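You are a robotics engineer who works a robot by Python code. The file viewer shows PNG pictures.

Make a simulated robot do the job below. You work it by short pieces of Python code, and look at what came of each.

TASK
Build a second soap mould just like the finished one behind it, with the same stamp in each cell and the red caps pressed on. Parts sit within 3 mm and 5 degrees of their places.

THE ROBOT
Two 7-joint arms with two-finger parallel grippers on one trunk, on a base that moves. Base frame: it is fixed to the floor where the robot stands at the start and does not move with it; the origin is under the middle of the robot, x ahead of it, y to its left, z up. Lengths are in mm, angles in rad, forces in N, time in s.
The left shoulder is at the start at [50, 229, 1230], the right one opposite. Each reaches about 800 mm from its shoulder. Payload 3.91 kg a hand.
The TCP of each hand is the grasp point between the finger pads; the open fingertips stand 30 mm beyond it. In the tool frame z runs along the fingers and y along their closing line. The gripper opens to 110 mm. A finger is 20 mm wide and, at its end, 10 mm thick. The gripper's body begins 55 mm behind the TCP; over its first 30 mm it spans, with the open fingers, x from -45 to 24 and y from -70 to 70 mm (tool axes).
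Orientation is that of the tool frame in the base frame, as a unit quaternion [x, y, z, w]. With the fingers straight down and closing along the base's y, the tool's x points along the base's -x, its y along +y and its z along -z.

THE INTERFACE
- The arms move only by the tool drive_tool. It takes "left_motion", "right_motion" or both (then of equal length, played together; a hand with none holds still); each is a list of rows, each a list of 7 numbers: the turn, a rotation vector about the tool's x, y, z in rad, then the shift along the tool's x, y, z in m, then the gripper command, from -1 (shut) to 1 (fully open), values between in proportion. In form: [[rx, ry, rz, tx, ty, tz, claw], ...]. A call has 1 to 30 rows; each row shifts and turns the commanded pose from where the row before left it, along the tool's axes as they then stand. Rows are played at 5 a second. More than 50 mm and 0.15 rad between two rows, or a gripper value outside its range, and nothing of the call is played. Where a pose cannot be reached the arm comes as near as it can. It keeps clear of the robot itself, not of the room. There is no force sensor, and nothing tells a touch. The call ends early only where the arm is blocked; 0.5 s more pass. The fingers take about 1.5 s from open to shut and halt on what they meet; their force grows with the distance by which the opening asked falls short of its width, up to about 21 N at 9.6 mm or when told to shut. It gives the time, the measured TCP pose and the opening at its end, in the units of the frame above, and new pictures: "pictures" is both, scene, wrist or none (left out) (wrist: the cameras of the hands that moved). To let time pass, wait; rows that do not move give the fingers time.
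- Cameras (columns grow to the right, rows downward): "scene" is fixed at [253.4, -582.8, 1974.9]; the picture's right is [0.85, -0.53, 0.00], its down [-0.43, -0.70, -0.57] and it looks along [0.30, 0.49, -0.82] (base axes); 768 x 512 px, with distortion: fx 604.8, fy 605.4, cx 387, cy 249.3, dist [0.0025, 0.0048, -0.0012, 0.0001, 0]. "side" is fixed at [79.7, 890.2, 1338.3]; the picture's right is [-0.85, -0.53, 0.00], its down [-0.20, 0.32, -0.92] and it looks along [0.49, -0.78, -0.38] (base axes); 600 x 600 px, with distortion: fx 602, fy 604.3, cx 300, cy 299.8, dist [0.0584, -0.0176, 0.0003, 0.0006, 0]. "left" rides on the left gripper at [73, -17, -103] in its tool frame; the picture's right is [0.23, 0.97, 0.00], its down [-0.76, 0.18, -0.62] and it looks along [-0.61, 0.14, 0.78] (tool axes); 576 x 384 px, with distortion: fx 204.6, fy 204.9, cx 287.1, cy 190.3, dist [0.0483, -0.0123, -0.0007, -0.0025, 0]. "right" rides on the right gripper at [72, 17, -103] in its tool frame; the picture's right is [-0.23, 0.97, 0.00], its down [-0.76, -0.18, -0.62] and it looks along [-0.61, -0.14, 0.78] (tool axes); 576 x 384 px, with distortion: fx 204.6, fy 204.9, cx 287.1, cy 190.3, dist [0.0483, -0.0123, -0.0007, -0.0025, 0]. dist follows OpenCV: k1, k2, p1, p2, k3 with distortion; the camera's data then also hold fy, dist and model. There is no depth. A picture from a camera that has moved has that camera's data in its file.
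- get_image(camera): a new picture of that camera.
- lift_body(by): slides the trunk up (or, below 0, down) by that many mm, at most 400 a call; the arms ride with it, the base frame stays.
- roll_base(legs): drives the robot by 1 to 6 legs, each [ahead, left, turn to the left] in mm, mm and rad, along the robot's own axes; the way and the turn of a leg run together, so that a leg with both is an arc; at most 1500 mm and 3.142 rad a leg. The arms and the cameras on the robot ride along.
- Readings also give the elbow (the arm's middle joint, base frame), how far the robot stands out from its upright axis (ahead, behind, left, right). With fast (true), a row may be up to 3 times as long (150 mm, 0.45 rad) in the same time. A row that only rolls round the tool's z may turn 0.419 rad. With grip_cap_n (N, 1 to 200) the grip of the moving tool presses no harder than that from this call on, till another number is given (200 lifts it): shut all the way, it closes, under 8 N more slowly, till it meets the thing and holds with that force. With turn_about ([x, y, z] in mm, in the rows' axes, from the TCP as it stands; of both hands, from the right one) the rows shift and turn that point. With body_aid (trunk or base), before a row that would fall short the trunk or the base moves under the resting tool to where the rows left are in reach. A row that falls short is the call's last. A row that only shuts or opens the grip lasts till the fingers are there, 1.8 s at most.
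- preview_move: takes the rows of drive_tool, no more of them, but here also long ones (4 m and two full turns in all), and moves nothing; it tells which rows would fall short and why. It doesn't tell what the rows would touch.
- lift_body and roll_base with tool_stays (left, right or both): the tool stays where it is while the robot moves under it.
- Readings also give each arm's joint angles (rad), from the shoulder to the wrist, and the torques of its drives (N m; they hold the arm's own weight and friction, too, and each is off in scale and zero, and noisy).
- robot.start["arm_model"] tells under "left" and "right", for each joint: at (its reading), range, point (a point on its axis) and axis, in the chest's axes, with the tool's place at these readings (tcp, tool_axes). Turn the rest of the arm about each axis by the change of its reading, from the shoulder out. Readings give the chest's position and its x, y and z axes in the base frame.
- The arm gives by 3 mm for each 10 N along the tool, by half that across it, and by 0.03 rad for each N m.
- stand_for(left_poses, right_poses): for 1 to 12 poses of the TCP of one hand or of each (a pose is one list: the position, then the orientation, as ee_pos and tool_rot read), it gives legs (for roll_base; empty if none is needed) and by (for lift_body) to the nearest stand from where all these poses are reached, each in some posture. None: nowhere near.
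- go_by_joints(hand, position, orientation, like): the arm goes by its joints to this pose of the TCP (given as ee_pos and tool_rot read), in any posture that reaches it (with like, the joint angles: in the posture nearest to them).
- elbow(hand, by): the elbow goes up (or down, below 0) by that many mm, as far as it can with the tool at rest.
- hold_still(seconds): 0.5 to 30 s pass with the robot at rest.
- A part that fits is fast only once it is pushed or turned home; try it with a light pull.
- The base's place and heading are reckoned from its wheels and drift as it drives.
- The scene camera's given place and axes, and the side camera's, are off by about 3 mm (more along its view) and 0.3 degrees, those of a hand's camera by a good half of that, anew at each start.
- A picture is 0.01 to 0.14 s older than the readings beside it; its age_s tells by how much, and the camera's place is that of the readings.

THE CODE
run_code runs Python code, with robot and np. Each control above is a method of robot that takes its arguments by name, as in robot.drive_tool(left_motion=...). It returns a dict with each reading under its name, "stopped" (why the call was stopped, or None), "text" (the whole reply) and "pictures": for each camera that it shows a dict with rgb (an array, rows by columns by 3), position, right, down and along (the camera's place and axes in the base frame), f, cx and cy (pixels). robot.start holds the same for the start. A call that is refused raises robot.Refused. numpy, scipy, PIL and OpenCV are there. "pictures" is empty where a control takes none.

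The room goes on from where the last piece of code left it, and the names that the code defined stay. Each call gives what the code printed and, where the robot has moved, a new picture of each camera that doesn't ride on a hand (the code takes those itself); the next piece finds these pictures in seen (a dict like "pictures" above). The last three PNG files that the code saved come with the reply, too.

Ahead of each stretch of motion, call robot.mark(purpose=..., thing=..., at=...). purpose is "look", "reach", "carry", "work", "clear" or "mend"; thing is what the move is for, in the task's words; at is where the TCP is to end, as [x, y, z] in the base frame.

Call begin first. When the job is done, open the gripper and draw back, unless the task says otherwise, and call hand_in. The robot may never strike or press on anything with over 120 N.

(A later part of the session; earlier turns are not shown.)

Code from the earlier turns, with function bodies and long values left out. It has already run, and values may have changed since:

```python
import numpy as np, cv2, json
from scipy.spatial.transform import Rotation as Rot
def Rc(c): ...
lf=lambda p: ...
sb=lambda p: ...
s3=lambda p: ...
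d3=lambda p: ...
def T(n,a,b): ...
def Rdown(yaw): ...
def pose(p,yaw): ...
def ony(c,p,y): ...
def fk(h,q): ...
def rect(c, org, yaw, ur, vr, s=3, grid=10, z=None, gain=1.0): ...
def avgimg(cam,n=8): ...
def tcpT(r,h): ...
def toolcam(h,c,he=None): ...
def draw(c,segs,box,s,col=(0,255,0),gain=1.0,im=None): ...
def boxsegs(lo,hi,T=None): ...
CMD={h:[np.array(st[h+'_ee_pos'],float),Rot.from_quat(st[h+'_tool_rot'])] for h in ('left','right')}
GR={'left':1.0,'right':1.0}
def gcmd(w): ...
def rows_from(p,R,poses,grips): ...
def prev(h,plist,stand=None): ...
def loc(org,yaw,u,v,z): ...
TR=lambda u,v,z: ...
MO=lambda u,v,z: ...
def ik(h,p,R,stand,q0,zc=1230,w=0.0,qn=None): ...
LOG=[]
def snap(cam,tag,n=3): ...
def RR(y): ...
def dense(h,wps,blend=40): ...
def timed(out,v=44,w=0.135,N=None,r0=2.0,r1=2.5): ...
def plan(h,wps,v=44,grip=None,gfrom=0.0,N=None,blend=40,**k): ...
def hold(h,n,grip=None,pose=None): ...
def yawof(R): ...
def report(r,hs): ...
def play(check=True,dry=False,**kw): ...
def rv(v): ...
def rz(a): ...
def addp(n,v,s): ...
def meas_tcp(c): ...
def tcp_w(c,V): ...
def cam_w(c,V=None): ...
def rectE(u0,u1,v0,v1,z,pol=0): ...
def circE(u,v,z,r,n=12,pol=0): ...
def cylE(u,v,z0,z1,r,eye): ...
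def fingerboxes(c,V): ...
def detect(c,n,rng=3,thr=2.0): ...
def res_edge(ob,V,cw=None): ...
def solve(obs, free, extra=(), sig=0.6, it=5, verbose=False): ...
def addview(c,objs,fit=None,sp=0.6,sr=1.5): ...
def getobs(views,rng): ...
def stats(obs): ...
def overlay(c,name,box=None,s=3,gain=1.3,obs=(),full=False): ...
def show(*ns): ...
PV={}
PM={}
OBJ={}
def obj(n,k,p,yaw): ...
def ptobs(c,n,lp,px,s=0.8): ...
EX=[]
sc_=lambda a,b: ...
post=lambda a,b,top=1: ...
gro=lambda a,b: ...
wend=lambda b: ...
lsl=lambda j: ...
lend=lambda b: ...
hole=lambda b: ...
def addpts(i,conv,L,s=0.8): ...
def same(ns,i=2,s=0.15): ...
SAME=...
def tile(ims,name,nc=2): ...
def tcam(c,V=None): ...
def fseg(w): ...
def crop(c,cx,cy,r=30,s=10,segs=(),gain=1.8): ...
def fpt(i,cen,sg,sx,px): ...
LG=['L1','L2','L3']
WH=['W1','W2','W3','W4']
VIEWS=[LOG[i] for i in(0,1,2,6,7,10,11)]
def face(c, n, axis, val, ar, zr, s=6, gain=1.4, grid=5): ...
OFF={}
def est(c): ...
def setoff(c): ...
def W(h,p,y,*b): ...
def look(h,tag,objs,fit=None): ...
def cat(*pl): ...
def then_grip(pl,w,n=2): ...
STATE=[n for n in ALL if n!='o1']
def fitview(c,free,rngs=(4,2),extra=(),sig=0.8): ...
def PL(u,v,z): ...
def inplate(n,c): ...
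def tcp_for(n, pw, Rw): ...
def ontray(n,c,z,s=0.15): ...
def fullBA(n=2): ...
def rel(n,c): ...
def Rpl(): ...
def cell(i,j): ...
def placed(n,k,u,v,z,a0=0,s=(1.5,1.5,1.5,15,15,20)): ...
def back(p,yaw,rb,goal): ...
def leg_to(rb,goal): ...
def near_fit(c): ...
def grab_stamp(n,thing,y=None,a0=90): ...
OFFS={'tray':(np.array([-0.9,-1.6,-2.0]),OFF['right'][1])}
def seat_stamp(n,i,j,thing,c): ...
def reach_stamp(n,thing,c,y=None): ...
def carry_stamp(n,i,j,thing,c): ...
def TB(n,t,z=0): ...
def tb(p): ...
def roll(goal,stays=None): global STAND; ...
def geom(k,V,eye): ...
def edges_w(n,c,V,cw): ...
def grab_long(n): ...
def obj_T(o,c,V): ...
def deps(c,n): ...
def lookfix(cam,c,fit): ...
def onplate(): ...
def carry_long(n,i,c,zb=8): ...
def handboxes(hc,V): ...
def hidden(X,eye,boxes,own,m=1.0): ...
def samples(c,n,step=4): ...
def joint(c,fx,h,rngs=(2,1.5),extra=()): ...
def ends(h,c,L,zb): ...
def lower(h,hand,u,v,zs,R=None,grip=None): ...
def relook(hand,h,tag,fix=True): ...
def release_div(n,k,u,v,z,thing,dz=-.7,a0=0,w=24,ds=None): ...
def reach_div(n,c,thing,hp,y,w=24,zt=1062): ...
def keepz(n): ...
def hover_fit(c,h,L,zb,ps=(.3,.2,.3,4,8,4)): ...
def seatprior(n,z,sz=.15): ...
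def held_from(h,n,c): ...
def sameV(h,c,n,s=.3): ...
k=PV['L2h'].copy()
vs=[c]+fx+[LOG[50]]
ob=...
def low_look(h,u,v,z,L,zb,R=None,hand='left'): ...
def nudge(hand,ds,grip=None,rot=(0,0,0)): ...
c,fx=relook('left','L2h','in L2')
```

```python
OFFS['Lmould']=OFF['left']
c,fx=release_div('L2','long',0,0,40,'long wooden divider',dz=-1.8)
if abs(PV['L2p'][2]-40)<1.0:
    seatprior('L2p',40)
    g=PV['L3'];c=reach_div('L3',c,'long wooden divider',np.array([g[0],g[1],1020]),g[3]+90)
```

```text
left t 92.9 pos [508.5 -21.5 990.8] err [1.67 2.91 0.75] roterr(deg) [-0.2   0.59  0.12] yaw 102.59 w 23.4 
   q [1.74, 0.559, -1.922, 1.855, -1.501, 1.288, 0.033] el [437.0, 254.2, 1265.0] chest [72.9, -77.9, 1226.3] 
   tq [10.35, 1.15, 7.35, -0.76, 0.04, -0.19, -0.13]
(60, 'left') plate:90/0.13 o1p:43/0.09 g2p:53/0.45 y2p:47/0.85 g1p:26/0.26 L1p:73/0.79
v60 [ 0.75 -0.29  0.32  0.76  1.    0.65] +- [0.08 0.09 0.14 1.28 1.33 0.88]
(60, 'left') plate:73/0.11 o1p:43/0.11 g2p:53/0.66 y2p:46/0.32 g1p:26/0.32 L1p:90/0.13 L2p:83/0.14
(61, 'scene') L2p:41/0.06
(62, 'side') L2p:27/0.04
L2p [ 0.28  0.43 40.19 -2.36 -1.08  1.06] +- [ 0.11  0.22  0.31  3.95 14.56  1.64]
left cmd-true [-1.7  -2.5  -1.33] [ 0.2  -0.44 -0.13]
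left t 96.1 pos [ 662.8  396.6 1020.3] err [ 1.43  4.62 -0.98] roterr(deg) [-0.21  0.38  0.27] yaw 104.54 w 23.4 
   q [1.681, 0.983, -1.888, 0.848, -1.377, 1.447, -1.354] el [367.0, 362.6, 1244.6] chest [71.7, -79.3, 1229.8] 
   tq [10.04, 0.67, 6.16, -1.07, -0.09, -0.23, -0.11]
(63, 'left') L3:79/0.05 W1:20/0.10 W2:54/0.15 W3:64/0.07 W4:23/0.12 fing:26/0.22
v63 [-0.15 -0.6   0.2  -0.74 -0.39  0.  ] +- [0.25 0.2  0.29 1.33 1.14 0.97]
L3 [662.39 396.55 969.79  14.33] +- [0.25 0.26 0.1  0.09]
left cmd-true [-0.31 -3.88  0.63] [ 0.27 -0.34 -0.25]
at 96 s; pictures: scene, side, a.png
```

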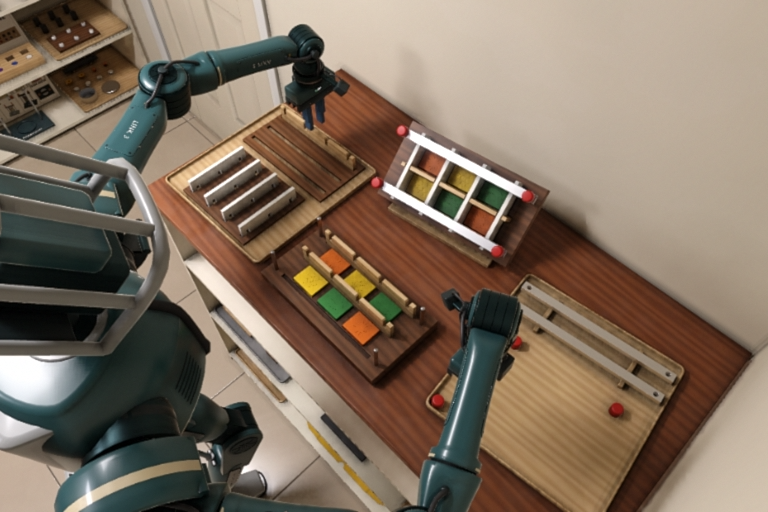

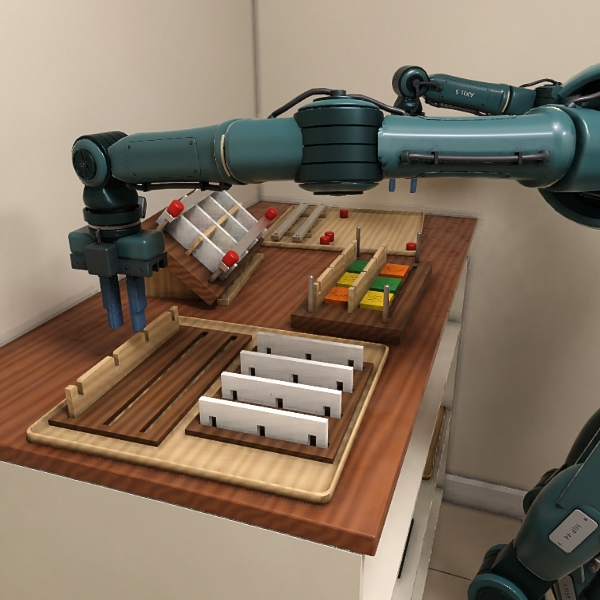

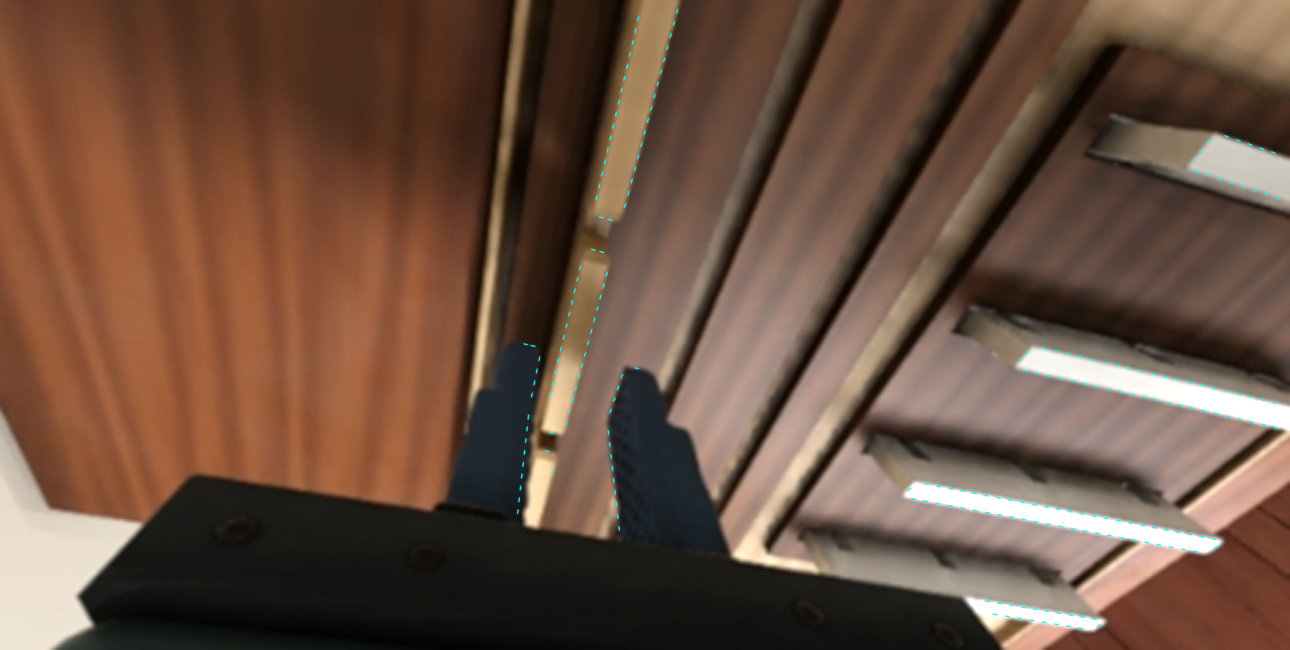

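```python
f1=lookfix('scene',c,['L1p','L2p']);f2=lookfix('side',c,['L1p','L2p'])
vs=[f1,f2,LOG[46],LOG[60],LOG[51]]
for rg in(1.5,1.5):
    ob=getobs(vs,rg);solve(ob,['L1p','L2p','v46','v60'],it=2,sig=.8)
show('L1p','L2p')
def grab_div(n,k,thing,tp,y,a0,tz):
    robot.mark(purpose='reach',thing=thing,at=tp.tolist())
    r=play(left=then_grip(plan('left',[W('left',tp+[0,0,30],y),W('left',tp,y)],v=22,blend=15),0,2))
    if not r: return
    STATE.remove(n);h=n+'h';OBJ[h]=dict(k=k,p=h,held=True,a0=a0);addp(h,[0,0,tz,0,0,0],[3,.3,2,6,20,10])
    c=look('left','grip '+n,STATE+[h],[m for m in LG+WH if m in STATE])
    if c['fit']: fitview(c,[],rngs=(3,2))
    held_from(h,n,c);PV[h][1]=PM[h][1]=-.15;c['fit']+=[h];EX.append(ontray(h,c,n));EX.append(sameV(h,c,n))
    fitview(c,[h],extra=EX[-2:],rngs=(2,1.5));VIEWS.append(c);setoff(c);overlay(c,'c.png',(190,0,400,210),5,gain=1.4);return c
g=PV['L3'];c=grab_div('L3','long','long wooden divider',np.array([g[0],g[1],g[2]+7]),g[3]+90,-90,7)
if c is not None and 6.5<c['w']<9:
    c=carry_long('L3',-1,c,zb=7)
    if c is not None: fx=hover_fit(c,'L3h',253.5,-46)
```

```text
L1p [60.37 -0.18 39.99  0.09  5.69 -0.52] +- [ 0.06  0.11  0.11  0.67 12.25  0.93]
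L2p [ 0.24  0.53 40.   -0.03 -1.63  0.94] +- [ 0.09  0.18  0.13  0.69 14.47  1.27]
left t 98.2 pos [663.8 395.4 977.9] err [1.71 2.73 0.48] roterr(deg) [-0.41  0.16 -0.11] yaw 103.97 w 7.6 
   q [1.583, 0.969, -1.878, 0.824, -1.358, 1.354, -1.374] el [368.8, 361.5, 1225.1] chest [71.7, -79.3, 1229.8] 
   tq [10.5, 1.57, 5.94, -1.22, -0.03, -0.16, -0.16]
(66, 'left') W2:31/0.29 W3:62/0.07 W4:29/0.13
v66 [-0.39 -0.13  0.27 -0.38 -0.78  0.47] +- [0.41 0.24 0.33 1.42 1.15 1.26]
held from rack [-1.01 -0.2   7.84]
(66, 'left') W2:31/0.27 W3:62/0.07 W4:29/0.14 L3h:62/0.23
v66 [-0.32 -0.11  0.38 -0.55 -1.01  0.66] +- [0.4  0.22 0.32 1.42 1.11 1.18]
L3h [-0.98 -0.26  7.98 -2.42 -4.33 -1.75] +- [0.29 0.19 0.34 2.84 3.22 2.89]
left cmd-true [-0.4  -2.89 -0.33] [ 0.43 -0.11  0.02]
left t 102.3 pos [ 448.8  -32.7 1005.5] err [1.29 4.14 1.73] roterr(deg) [-0.03 -0.04 -0.02] yaw 102.34 w 7.6 
   q [1.778, 0.552, -1.911, 2.07, -1.532, 1.285, 0.25] el [434.3, 255.6, 1279.6] chest [72.9, -77.0, 1228.4] 
   tq [9.32, 1.62, 7.08, -0.33, -0.08, -0.17, -0.17]
(67, 'left') plate:6/1.39 o1p:48/0.20 g2p:22/0.29 y2p:49/0.23 g1p:45/0.30 o2p:17/0.23 y1p:11/0.06 L1p:93/0.14 L2p:84/0.17
v67 [ 0.55 -1.21 -0.32 -0.48 -1.89 -0.15] +- [0.07 0.12 0.16 1.11 1.1  0.78]
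(67, 'left') plate:5/1.31 o1p:48/0.21 g2p:22/0.33 y2p:49/0.22 g1p:45/0.26 o2p:17/0.22 y1p:11/0.10 L1p:93/0.15 L2p:84/0.17 L3h:91/0.20
(68, 'scene') L3h:57/0.10
(69, 'side') L3h:34/0.06
v67 [ 0.55 -1.21 -0.34 -0.53 -2.04 -0.14] +- [0.06 0.11 0.15 1.1  1.07 0.76]
L3h [-0.87 -0.4   7.97 -3.02  0.05 -2.13] +- [0.19 0.11 0.23 2.14 4.03 1.53]
L3h in plate [-60.65   0.76  52.03] rot deg [-0.3  -0.61 -0.14]
left cmd-true [-0.65 -2.47 -1.04] [0.15 0.13 0.04]
   bottom ends [-59.85 127.26   5.37] [ -60.47 -126.23    6.7 ]
at 102 s; pictures: scene, side, c.png, a.png, b.png
```

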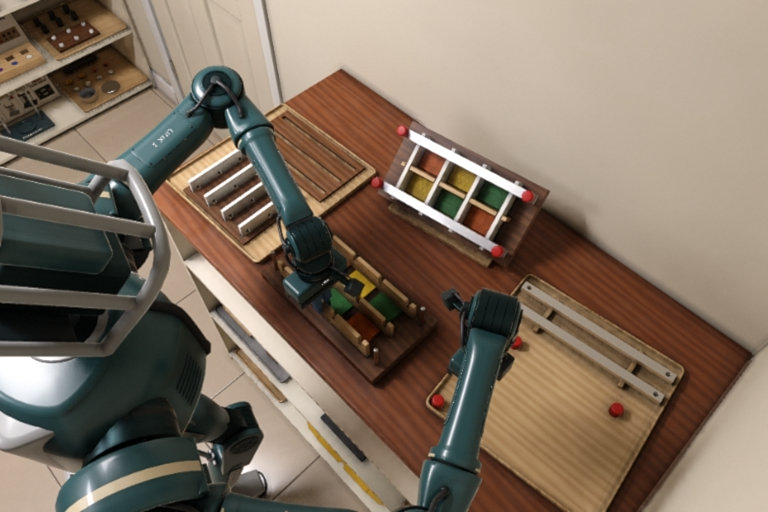

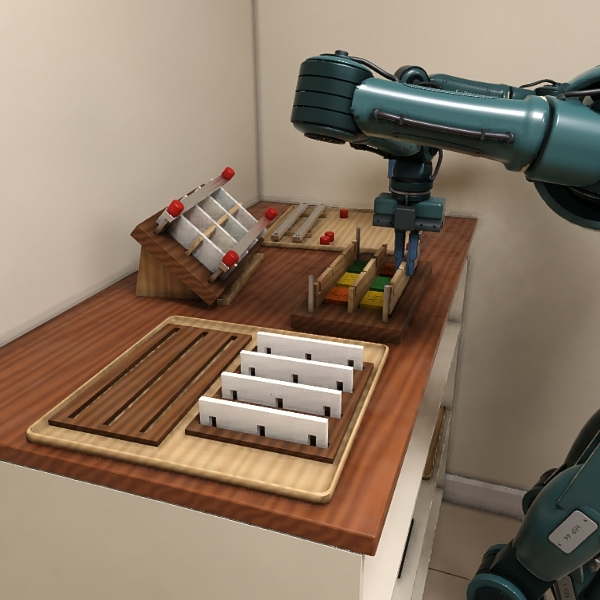

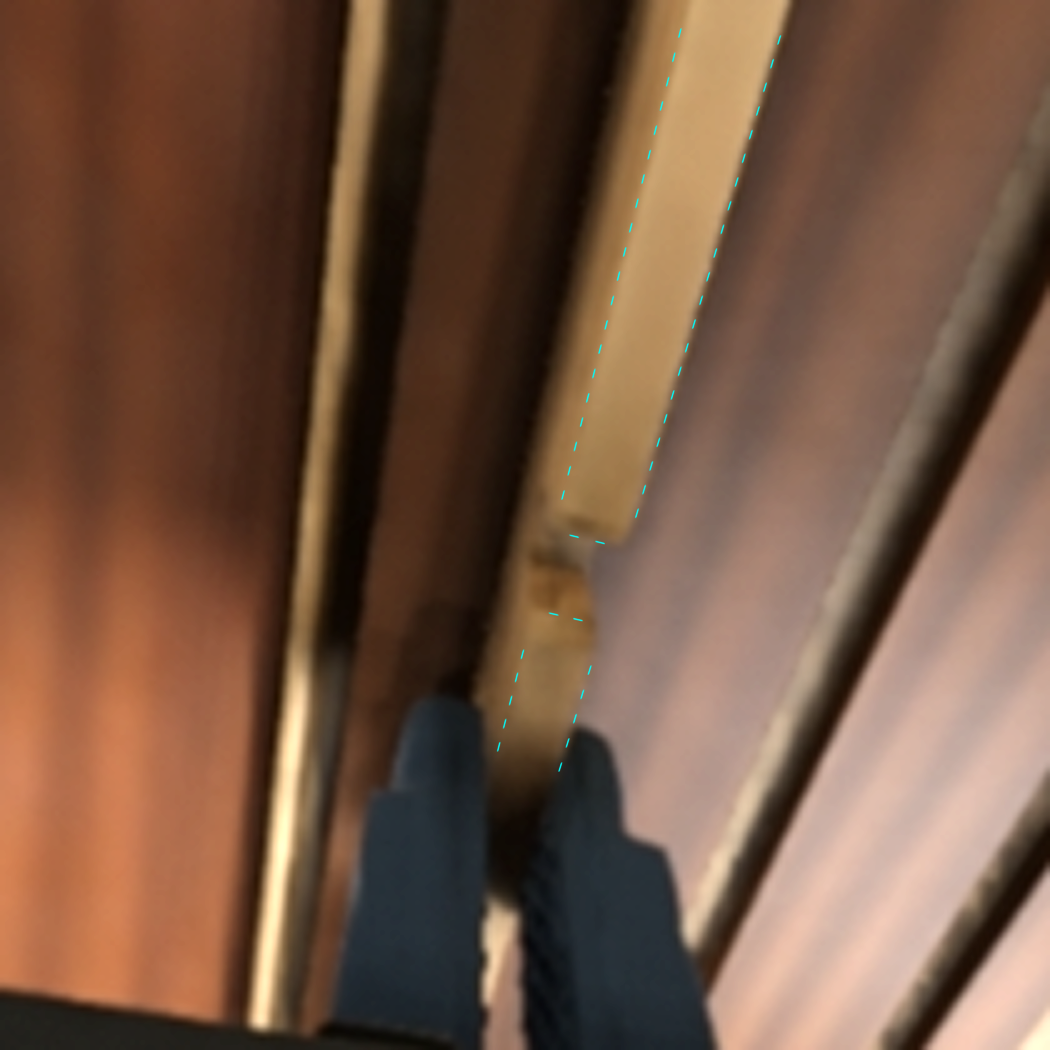

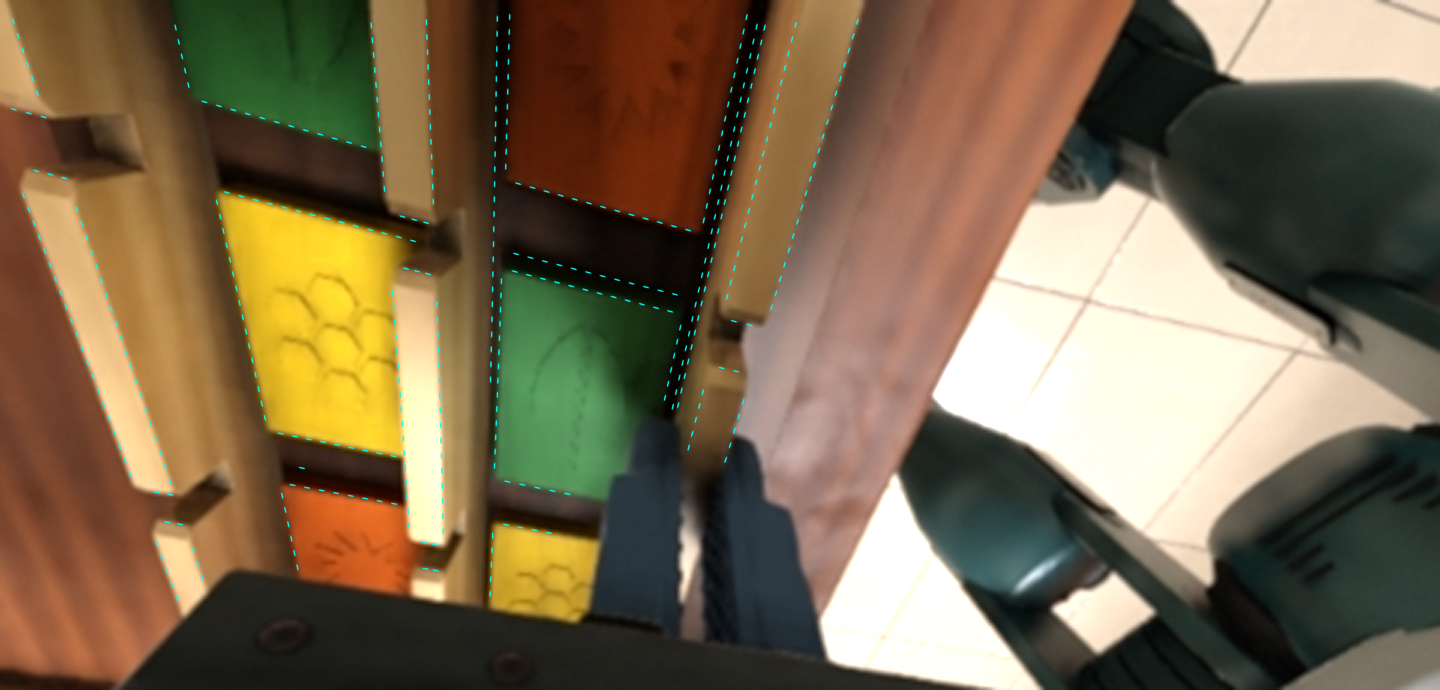

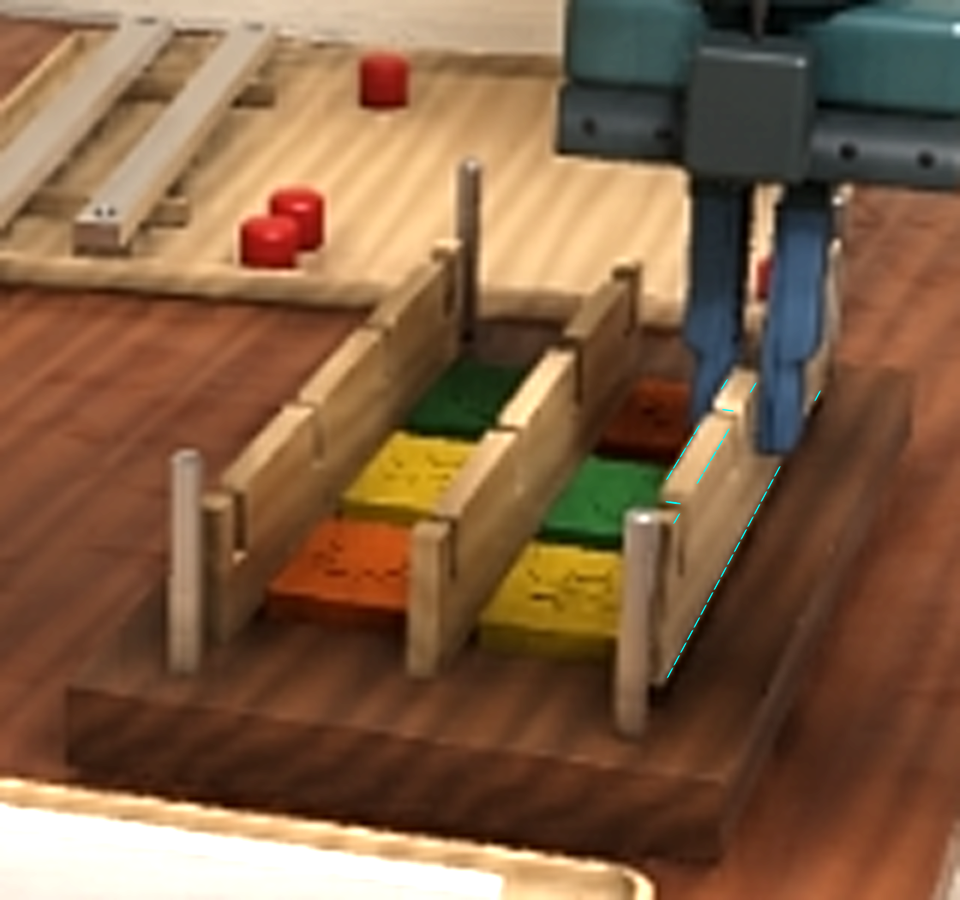

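```python
OBJ['L3h']['bot']=False
r=nudge('left',[(.3,-.5,-2),(.3,-.5,-4.2)],rot=(.2,.25,0.03))
c,fx=relook('left','L3h','low L3');E=ends('L3h',c,253.5,-46)
overlay(c,'a.png',(140,0,440,230),4,gain=1.8)
```

```text
left t 103.0 pos [ 449.4  -34.3 1001. ] err [1.49 2.96 1.43] roterr(deg) [ 0.01  0.27 -0.05] yaw 102.34 w 7.6 
   q [1.77, 0.545, -1.915, 2.056, -1.534, 1.283, 0.244] el [435.8, 251.9, 1275.7] chest [72.9, -77.0, 1228.4] 
   tq [9.35, 1.63, 7.12, -0.12, -0.11, -0.22, -0.1]
(70, 'left') L3h:59/0.30 plate:9/1.80 o1p:50/0.23 g2p:23/0.39 y2p:50/0.25 g1p:46/0.31 o2p:17/0.26 y1p:11/0.05 L1p:96/0.13 L2p:86/0.25
v70 [ 0.28 -0.51  0.08 -0.54 -2.77  0.24] +- [0.06 0.11 0.15 1.09 1.08 0.77]
(70, 'left') L3h:59/0.27 plate:4/1.12 o1p:50/0.22 g2p:23/0.40 y2p:49/0.28 g1p:45/0.31 o2p:16/0.24 y1p:11/0.05 L1p:92/0.15 L2p:86/0.24
(71, 'scene') L3h:35/0.17
(72, 'side') L3h:15/0.21
v70 [ 0.31 -0.51  0.09 -0.57 -2.55  0.23] +- [0.06 0.11 0.15 1.09 1.06 0.76]
L3h [-0.83 -0.43  7.82 -2.63  0.32 -2.24] +- [0.18 0.12 0.25 4.   4.64 1.82]
L3h in plate [-59.81   0.    48.04] rot deg [ 0.07 -0.21 -0.09]
left cmd-true [-1.26 -2.33 -1.09] [ 0.01 -0.08  0.03]
   bottom ends [-59.45 126.81   2.19] [ -59.84 -126.69    1.88]
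at 103 s; pictures: scene, side, a.png
```

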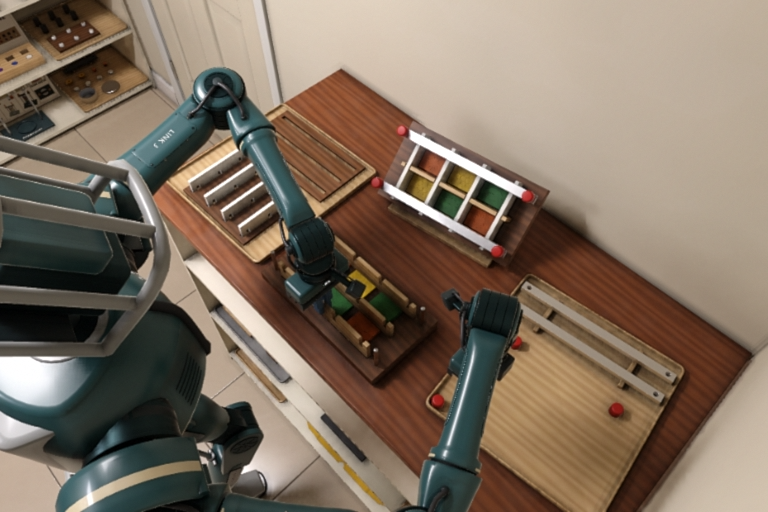

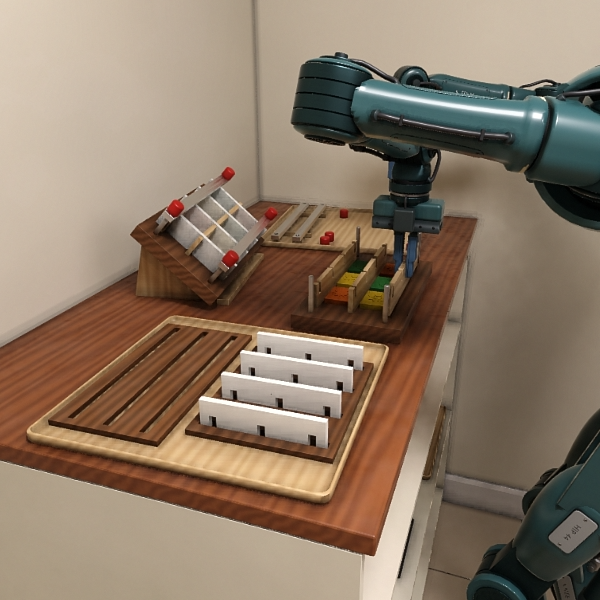

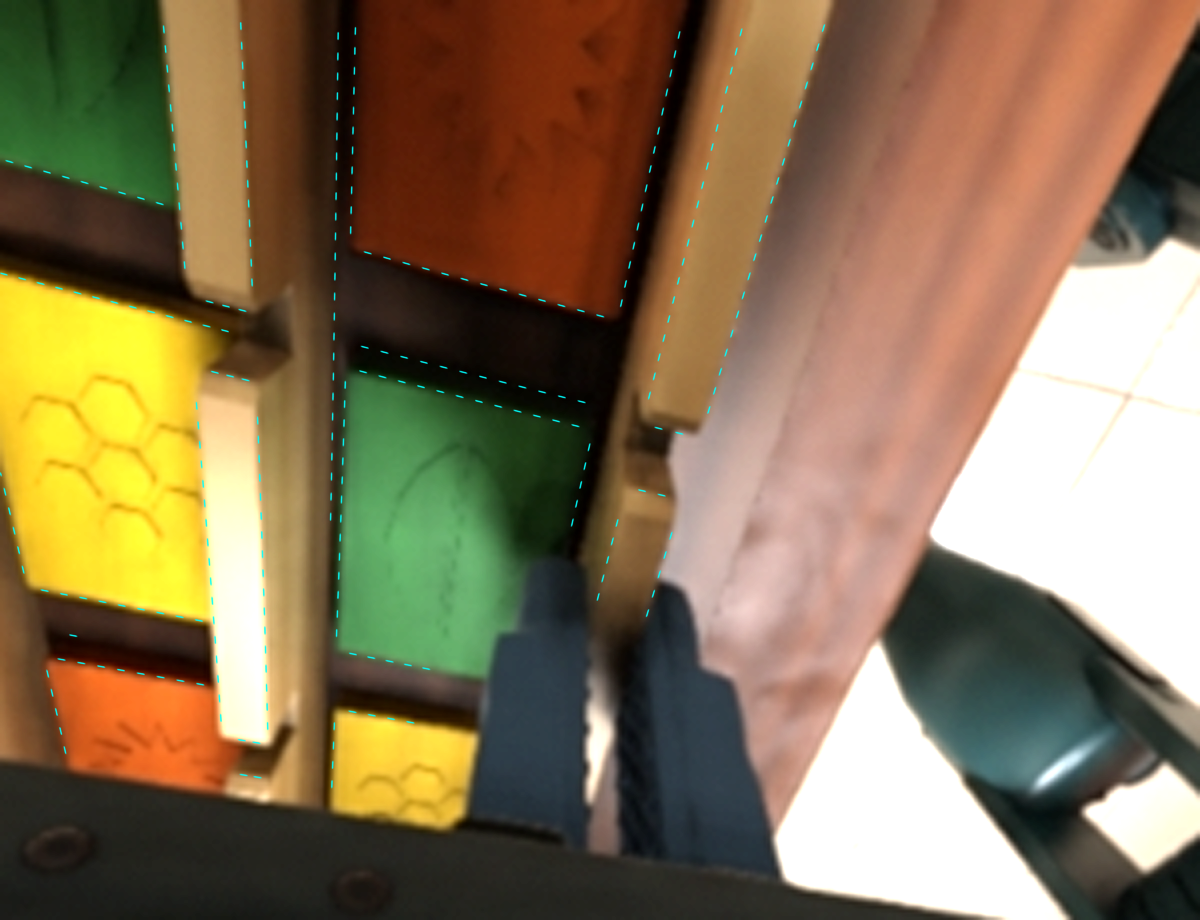

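```python
r=nudge('left',[(-.2,.1,-1.5),(-.2,.1,-4.5),(-.2,.1,-7.7)])
c,fx=relook('left','L3h','in L3');E=ends('L3h',c,253.5,-46);OFFS['Lmould']=OFF['left']
overlay(c,'a.png',(140,0,440,230),4,gain=1.8);overlay(fx[1],'b.png',(280,200,440,350),6,gain=1.5)
```

```text
left t 103.9 pos [448.3 -34.9 992.2] err [0.6  2.31 0.33] roterr(deg) [ 0.01  0.27 -0.05] yaw 102.34 w 7.6 
   q [1.752, 0.541, -1.925, 2.054, -1.555, 1.271, 0.251] el [439.9, 253.3, 1271.9] chest [72.9, -77.0, 1228.4] 
   tq [9.33, 1.01, 6.95, -0.58, 0.14, 0.02, -0.17]
(73, 'left') L3h:63/0.27 plate:37/3.00 o1p:51/0.57 g2p:22/0.47 y2p:45/0.24 g1p:47/0.48 o2p:16/0.46 y1p:8/0.24 L1p:54/0.11 L2p:71/0.29
v73 [ 0.94 -1.05  1.06 -1.76 -0.18 -0.44] +- [0.08 0.11 0.19 1.24 1.23 0.88]
(73, 'left') L3h:59/0.16 plate:3/1.34 o1p:53/0.19 g2p:24/0.32 y2p:51/0.21 g1p:47/0.35 o2p:16/0.30 y1p:8/0.05 L1p:101/0.14 L2p:87/0.20
(74, 'scene') L3h:35/0.11
(75, 'side') L3h:15/0.04
v73 [ 1.21 -0.96  0.55 -1.67 -2.8   0.33] +- [0.06 0.1  0.14 1.03 1.02 0.73]
L3h [-0.91 -0.3   7.98 -2.45 -0.7  -1.88] +- [0.18 0.12 0.24 4.   4.34 1.75]
L3h in plate [-60.53  -0.37  39.99] rot deg [-0.   -0.22 -0.09]
left cmd-true [-0.99 -1.72 -0.91] [ 0.14 -0.05  0.01]
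   bottom ends [-60.16 126.37  -6.02] [ -60.55 -127.12   -6.  ]
at 104 s; pictures: scene, side, a.png, b.png
```

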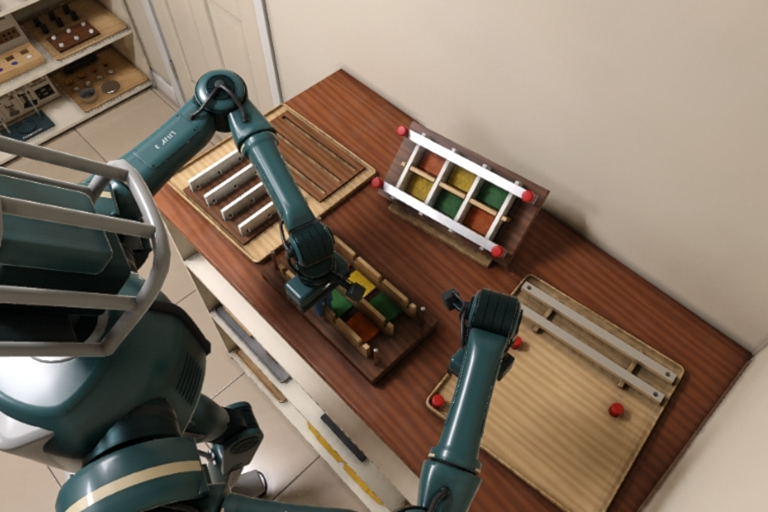

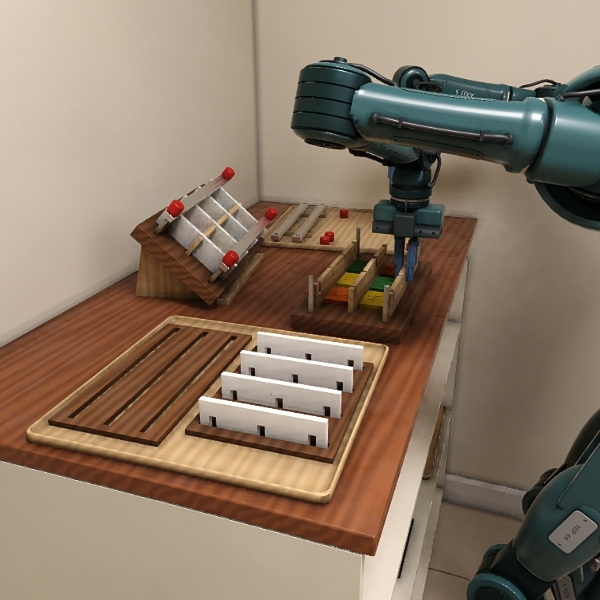

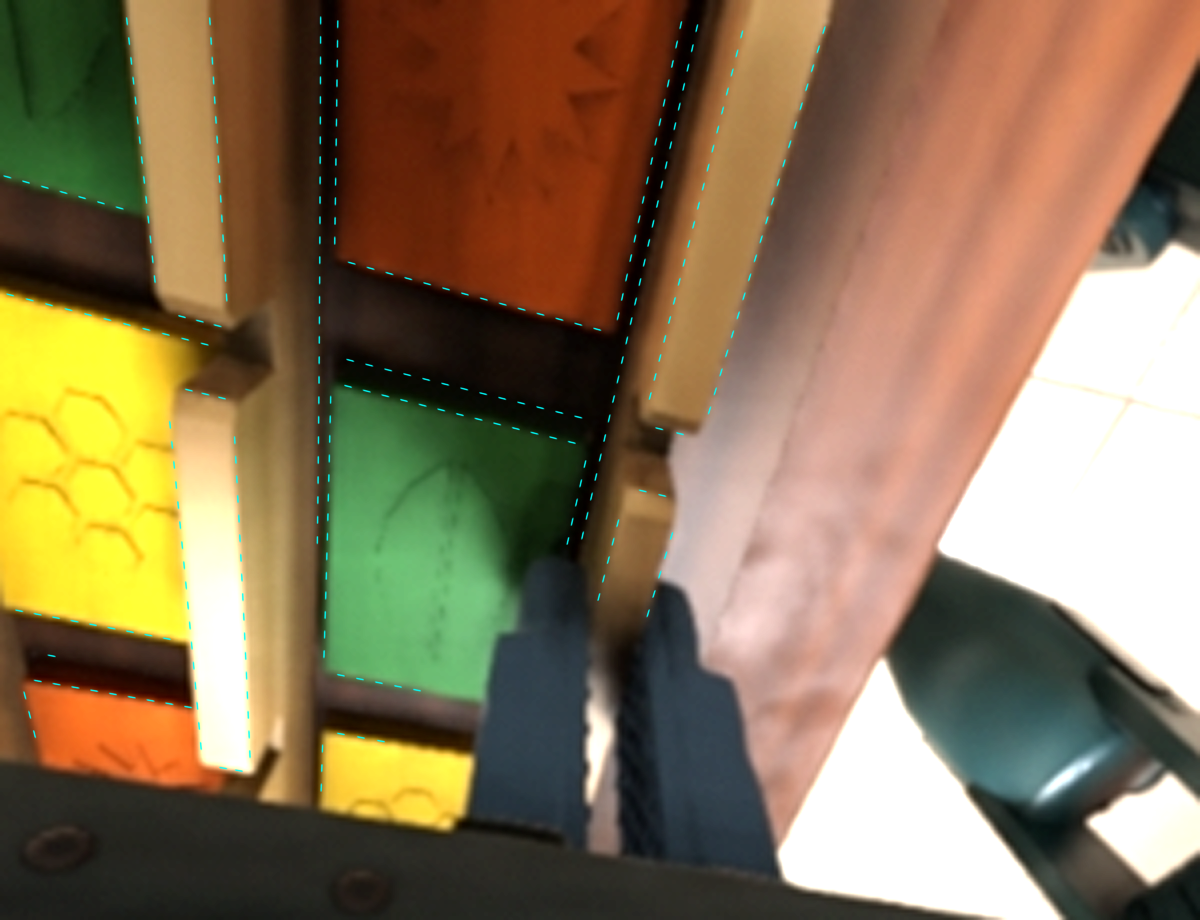

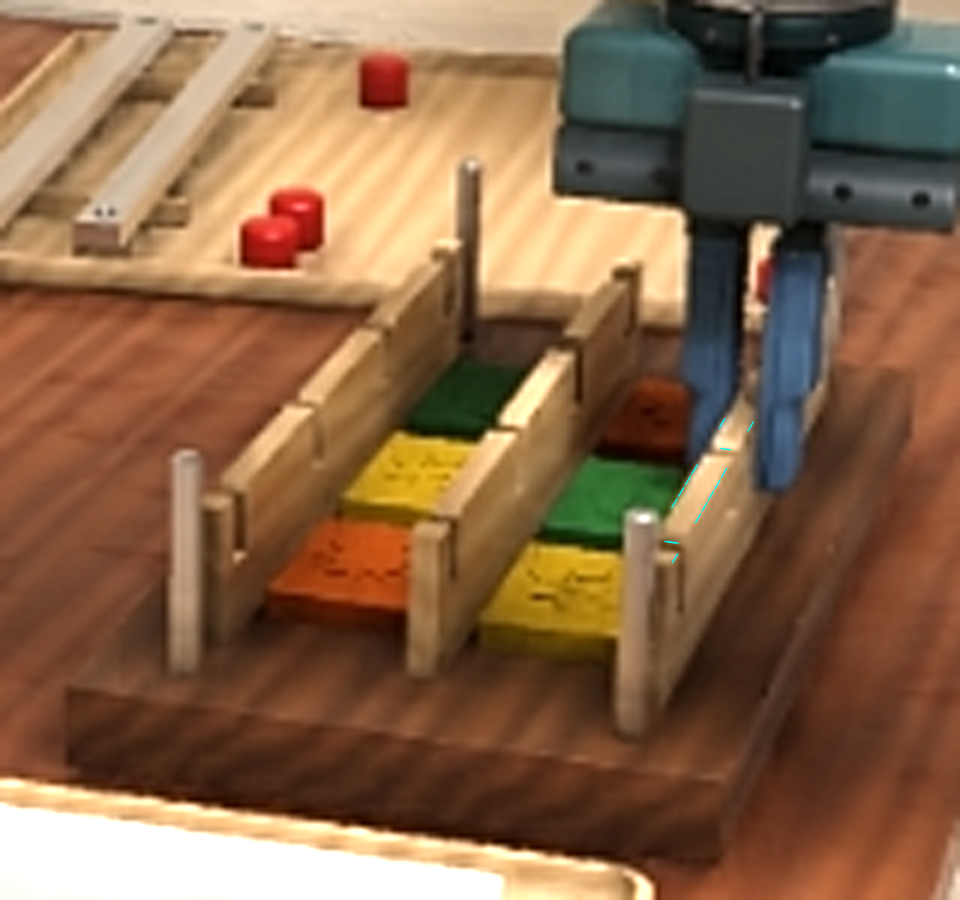

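```python
c,fx=release_div('L3','long',-PV['d_plate'][0],0,40,'long wooden divider',dz=0.001)
def wgrasp(n,z):
    p,R=obj_T(OBJ[n],None,PV);return p+R@np.array([0,30.,z]),PV[n][3]-90
if abs(PV['L3p'][2]-40)<1.0:
    seatprior('L3p',40)
    hp,y=wgrasp('W1',52);c=reach_div('W1',c,'white cross divider',hp,y)
    f1=lookfix('scene',c,['L1p','L2p','L3p']);f2=lookfix('side',c,['L1p','L2p','L3p'])
    overlay(f1,'b.png',(260,200,450,390),5,gain=1.3)
```

```text
left t 104.6 pos [448.2 -34.8 992.1] err [0.5  2.41 0.23] roterr(deg) [ 0.01  0.27 -0.05] yaw 102.34 w 23.6 
   q [1.752, 0.541, -1.925, 2.054, -1.555, 1.271, 0.251] el [439.9, 253.3, 1271.9] chest [72.9, -77.0, 1228.4] 
   tq [9.17, 1.35, 7.19, -0.58, 0.04, -0.14, -0.18]
(76, 'left') plate:12/1.63 o1p:51/0.40 g2p:20/0.41 y2p:47/0.14 g1p:44/0.54 o2p:16/0.42 L1p:50/0.15 L2p:61/0.22
v76 [ 1.04 -0.93  0.79 -0.8  -0.7  -0.13] +- [0.08 0.12 0.2  1.26 1.27 0.91]
(76, 'left') plate:5/0.87 o1p:53/0.19 g2p:24/0.25 y2p:51/0.17 g1p:44/0.39 o2p:16/0.25 L1p:101/0.15 L2p:87/0.22 L3p:84/0.14
(77, 'scene') L3p:42/0.07
(78, 'side') L3p:25/0.03
L3p [-60.35  -0.36  39.94  -3.7   -0.28  -1.02] +- [ 0.11  0.23  0.35  4.78 14.71  1.68]
left cmd-true [-0.93 -1.94 -0.84] [ 0.15 -0.05 -0.  ]
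left t 108.2 pos [ 436.8  244.3 1016.6] err [0.22 2.25 0.27] roterr(deg) [-0.09 -0.02  0.  ] yaw 14.14 w 23.6 
   q [1.784, 1.55, -1.885, 2.225, -1.625, 1.48, -2.094] el [217.2, 445.2, 1230.9] chest [72.9, -78.9, 1233.1] 
   tq [4.05, 0.34, 6.76, 0.45, -0.03, -0.16, -0.14]
(79, 'left') W1:56/0.06 W2:42/0.04 W3:63/0.05 W4:70/0.07 fing:30/0.21
v79 [ 1.14 -0.52  0.06  0.07 -0.67 -0.29] +- [0.24 0.19 0.33 1.23 1.31 1.16]
W1 [465.92 253.47 963.7  104.38] +- [0.29 0.19 0.1  0.1 ]
left cmd-true [-0.25 -2.45  0.1 ] [0.11 0.02 0.01]
at 108 s; pictures: scene, side, a.png, b.png
```

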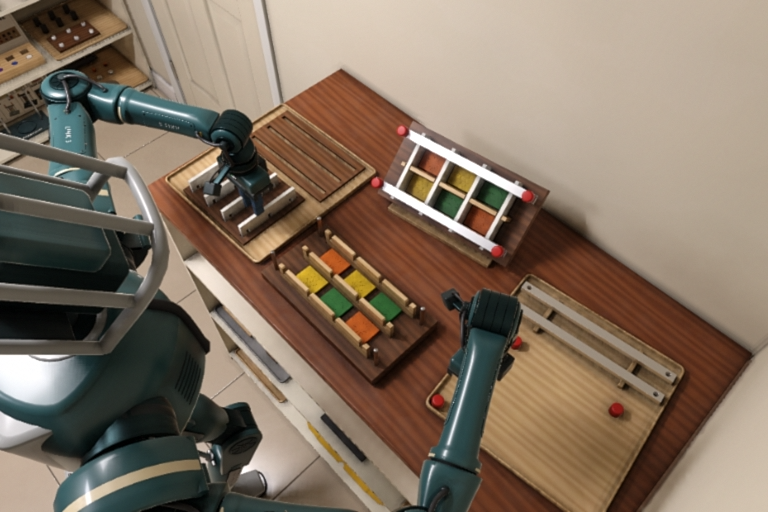

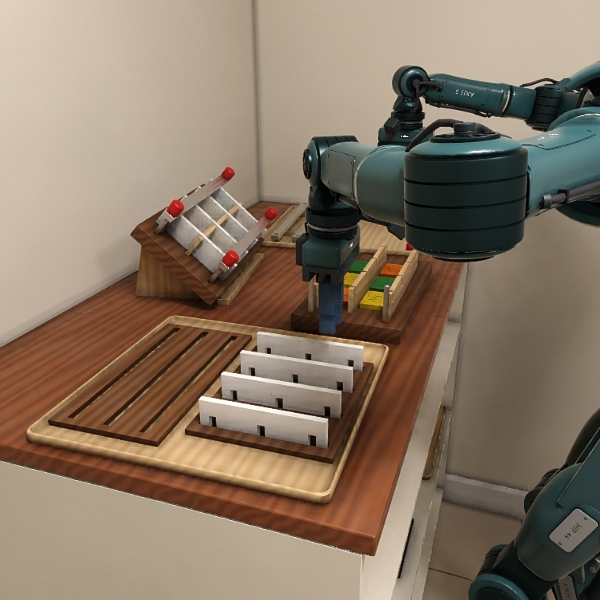

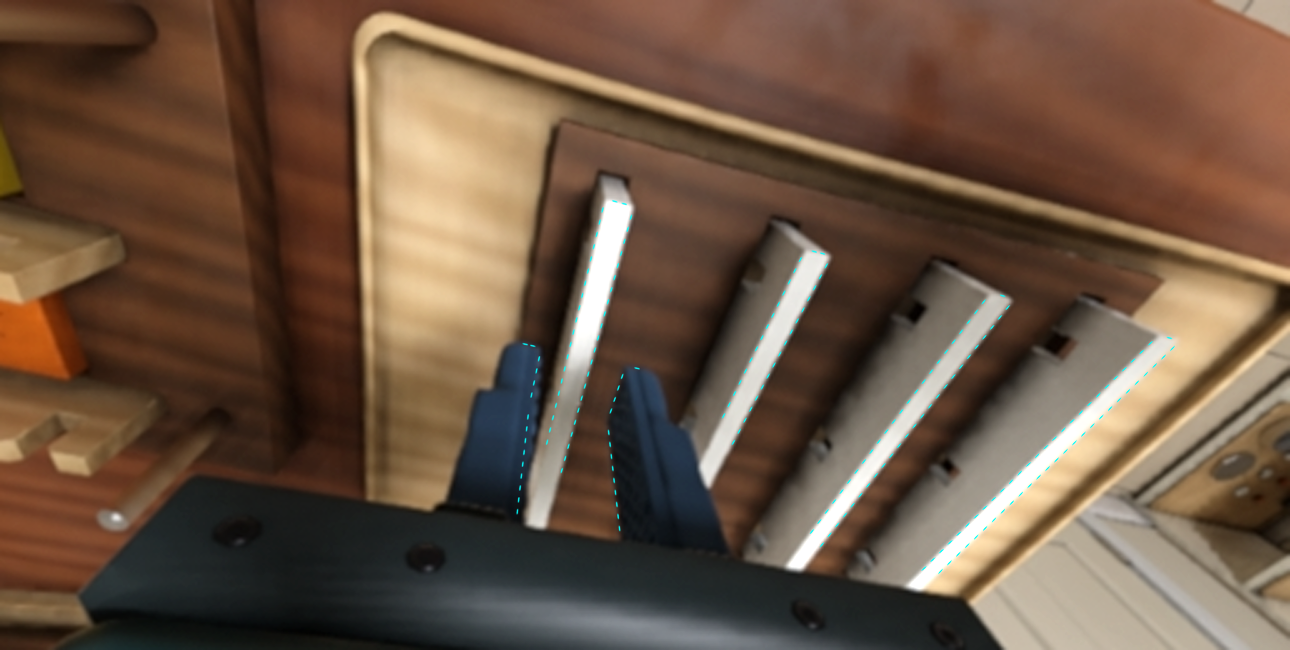

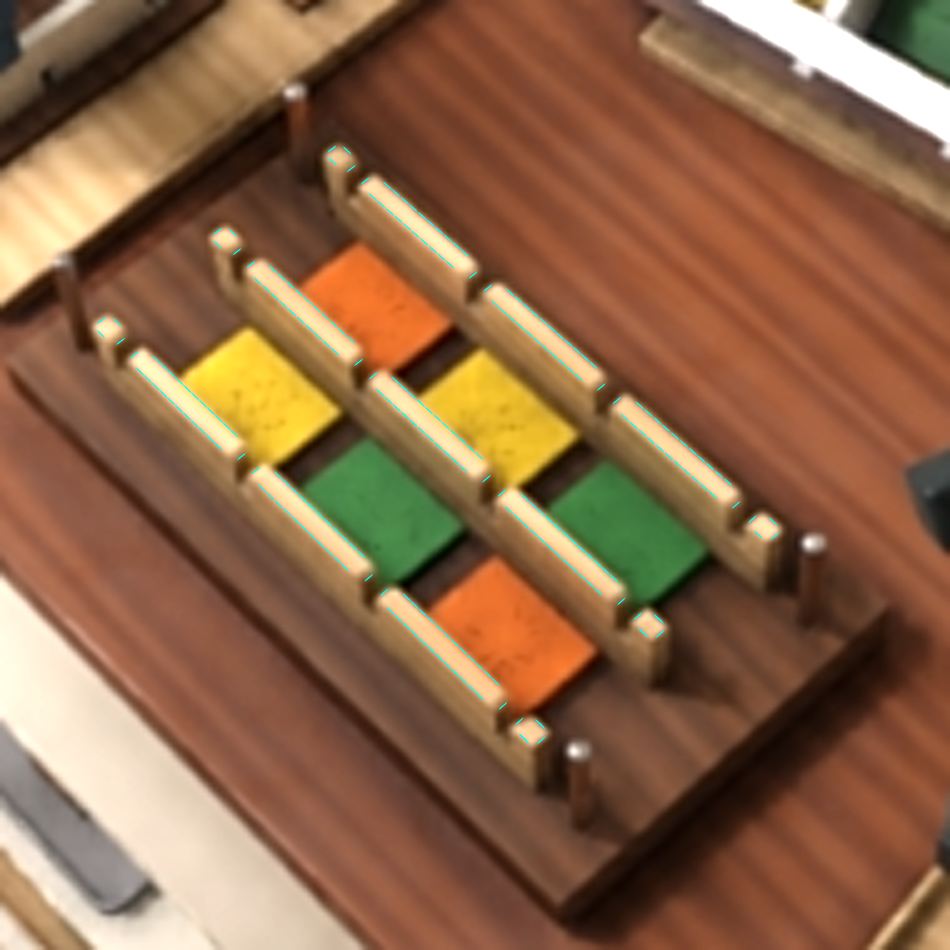

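```python
vs=[f1,f2,LOG[46],LOG[60],LOG[76],LOG[67]]
for rg in(1.5,1.5):
    ob=getobs(vs,rg);solve(ob,['L1p','L2p','L3p','v46','v60','v76','v67'],it=2,sig=.8)
show('L1p','L2p','L3p')
WV=[v for v in VIEWS if any(n in WH for n in v['fit'])]
ob=getobs(WV,1.5);solve(ob,WH+['d_white']+['v%d'%v['id'] for v in WV if v['cam']=='left'],EX+SAME,it=2,sig=1.0);show('d_white',*WH);setoff(c)
RW=lambda:Rpl()@rz(np.pi/2)
def slotpose(j):
    S_=[]
    for n in('L3p','L2p','L1p'):
        p,R=inplate(n,None);S_.append(p+R@np.array([0,j*PV['d_long'][3],-10]))
    S_=np.array(S_);print('slots',S_[:,:2].round(2).tolist());return S_[:,0].mean(),S_[:,1].mean()
def carry_white(n,j,c,zb=49):
    h=n+'h';p0,R0_=est(c);u,v=slotpose(j);tp,R=tcp_for(h,PL(u,v,40+zb),RW())
    robot.mark(purpose='carry',thing='white cross divider',at=(tp-[0,0,zb]).tolist())
    a=[W('left',[p0[0],p0[1],1076],R0_,55)];OFF['left']=OFFS['Lmould']
    r=play(left=plan('left',a+[W('left',[tp[0],tp[1],1076],R,25),W('left',tp,R)],r0=3,r1=3))
    if not r: return
    OBJ[h]['bot']=True
    return look('left','hover slots '+n,STATE+[h],[h,'plate']+onplate())
tp,y=wgrasp('W1',7);c=grab_div('W1','white','white cross divider',tp,y,90,7)
if c is not None and 6.5<c['w']<9:
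    c=carry_white('W1',-1.5,c)
    if c is not None:
        fx=hover_fit(c,'W1h',152,-40,ps=(.3,.2,.3,4,15,4))
        tile([face(fx[1],'W1h','u',4.1,(-90,90),(-60,10),7,1.0),face(fx[0],'W1h','u',-4.1,(-90,90),(-60,10),7,1.0)],'c.png',1)
```

```text
L1p [60.47 -0.35 40.16  0.19 -5.96 -1.25] +- [0.07 0.09 0.1  0.65 8.06 0.93]
L2p [ 0.41  0.46 40.08 -0.04 10.44  0.48] +- [ 0.07  0.11  0.12  0.68 12.37  1.  ]
L3p [-60.38  -0.24  39.98  -0.03  -0.51  -0.88] +- [ 0.1   0.21  0.14  0.69 14.69  1.37]
d_white [  8.09 152.03  40.  ] +- [0.04 0.23 1.  ]
W1 [465.88 253.43 963.72 104.38] +- [0.15 0.11 0.1  0.05]
W2 [450.97 311.51 963.7  104.4 ] +- [0.2  0.1  0.12 0.05]
W3 [435.91 369.53 963.71 104.4 ] +- [0.25 0.12 0.11 0.08]
W4 [421.57 427.7  963.72 104.48] +- [0.27 0.17 0.11 0.14]
left cmd-true [-0.11 -2.38  0.  ] [0.1  0.   0.02]
left t 110.3 pos [438.9 246.5 971.1] err [2.19 2.91 0.37] roterr(deg) [-0.26  0.32  0.3 ] yaw 14.70 w 7.7 
   q [1.679, 1.515, -1.944, 2.189, -1.716, 1.354, -2.077] el [223.7, 445.3, 1230.2] chest [72.9, -79.0, 1233.1] 
   tq [4.46, 0.47, 6.44, 0.37, 0.04, -0.15, -0.2]
(82, 'left') W2:54/0.04 W3:63/0.07 W4:68/0.06
v82 [-0.07 -0.61 -0.43  0.09 -0.35  0.39] +- [0.22 0.22 0.3  1.17 1.25 1.3 ]
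held from rack [-28.75   0.24   7.34]
(82, 'left') W2:53/0.04 W3:63/0.07 W4:68/0.08 W1h:33/0.05
v82 [-0.23 -0.65 -0.46  0.18 -0.41  0.12] +- [0.19 0.21 0.29 1.13 1.24 1.26]
W1h [-29.06  -0.17   7.31  -0.62  -5.48  -0.06] +- [0.2  0.24 0.33 2.83 3.17 4.12]
left cmd-true [-1.3  -2.3  -0.48] [ 0.23 -0.31 -0.26]
slots [[-60.48, -111.04], [0.36, -110.34], [60.39, -111.14]]
left t 113.8 pos [ 505.8 -133.6 1041.4] err [3.09 3.41 1.04] roterr(deg) [-0.1   0.04  0.28] yaw 12.86 w 7.7 
   q [1.714, 0.243, -1.742, 1.62, -1.435, 1.424, -1.442] el [459.1, 157.8, 1273.2] chest [72.7, -79.5, 1230.7] 
   tq [11.2, 2.2, 7.62, -0.99, -0.05, -0.19, -0.14]
(83, 'left') plate:48/0.34 o1p:17/0.15 y2p:12/0.04 g1p:32/0.16 o2p:18/0.20 y1p:31/0.14 L1p:2/0.42 L2p:68/0.14 L3p:121/0.16
v83 [ 0.09 -0.31 -0.07  0.1  -1.56 -3.03] +- [0.12 0.14 0.26 1.15 1.23 0.63]
(83, 'left') plate:48/0.37 o1p:17/0.16 y2p:12/0.07 g1p:32/0.15 o2p:18/0.22 y1p:31/0.14 L1p:2/0.42 L2p:68/0.13 L3p:121/0.16 W1h:46/0.15
(84, 'scene') W1h:8/0.26
(85, 'side') W1h:80/0.31
v83 [ 0.09 -0.29 -0.13  0.21 -1.57 -3.04] +- [0.12 0.14 0.21 1.04 1.22 0.63]
W1h [-29.14  -0.16   7.37   1.92  -3.     0.5 ] +- [0.18 0.15 0.22 3.03 4.22 2.53]
W1h in plate [   1.49 -109.58   89.22] rot deg [-0.26  0.2  90.08]
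left cmd-true [-1.98 -3.18 -1.1 ] [ 0.05  0.07 -0.11]
   bottom ends [ -74.48 -109.9    49.16] [  77.52 -109.67   49.28]
at 114 s; pictures: scene, side, a.png, b.png, c.png
```

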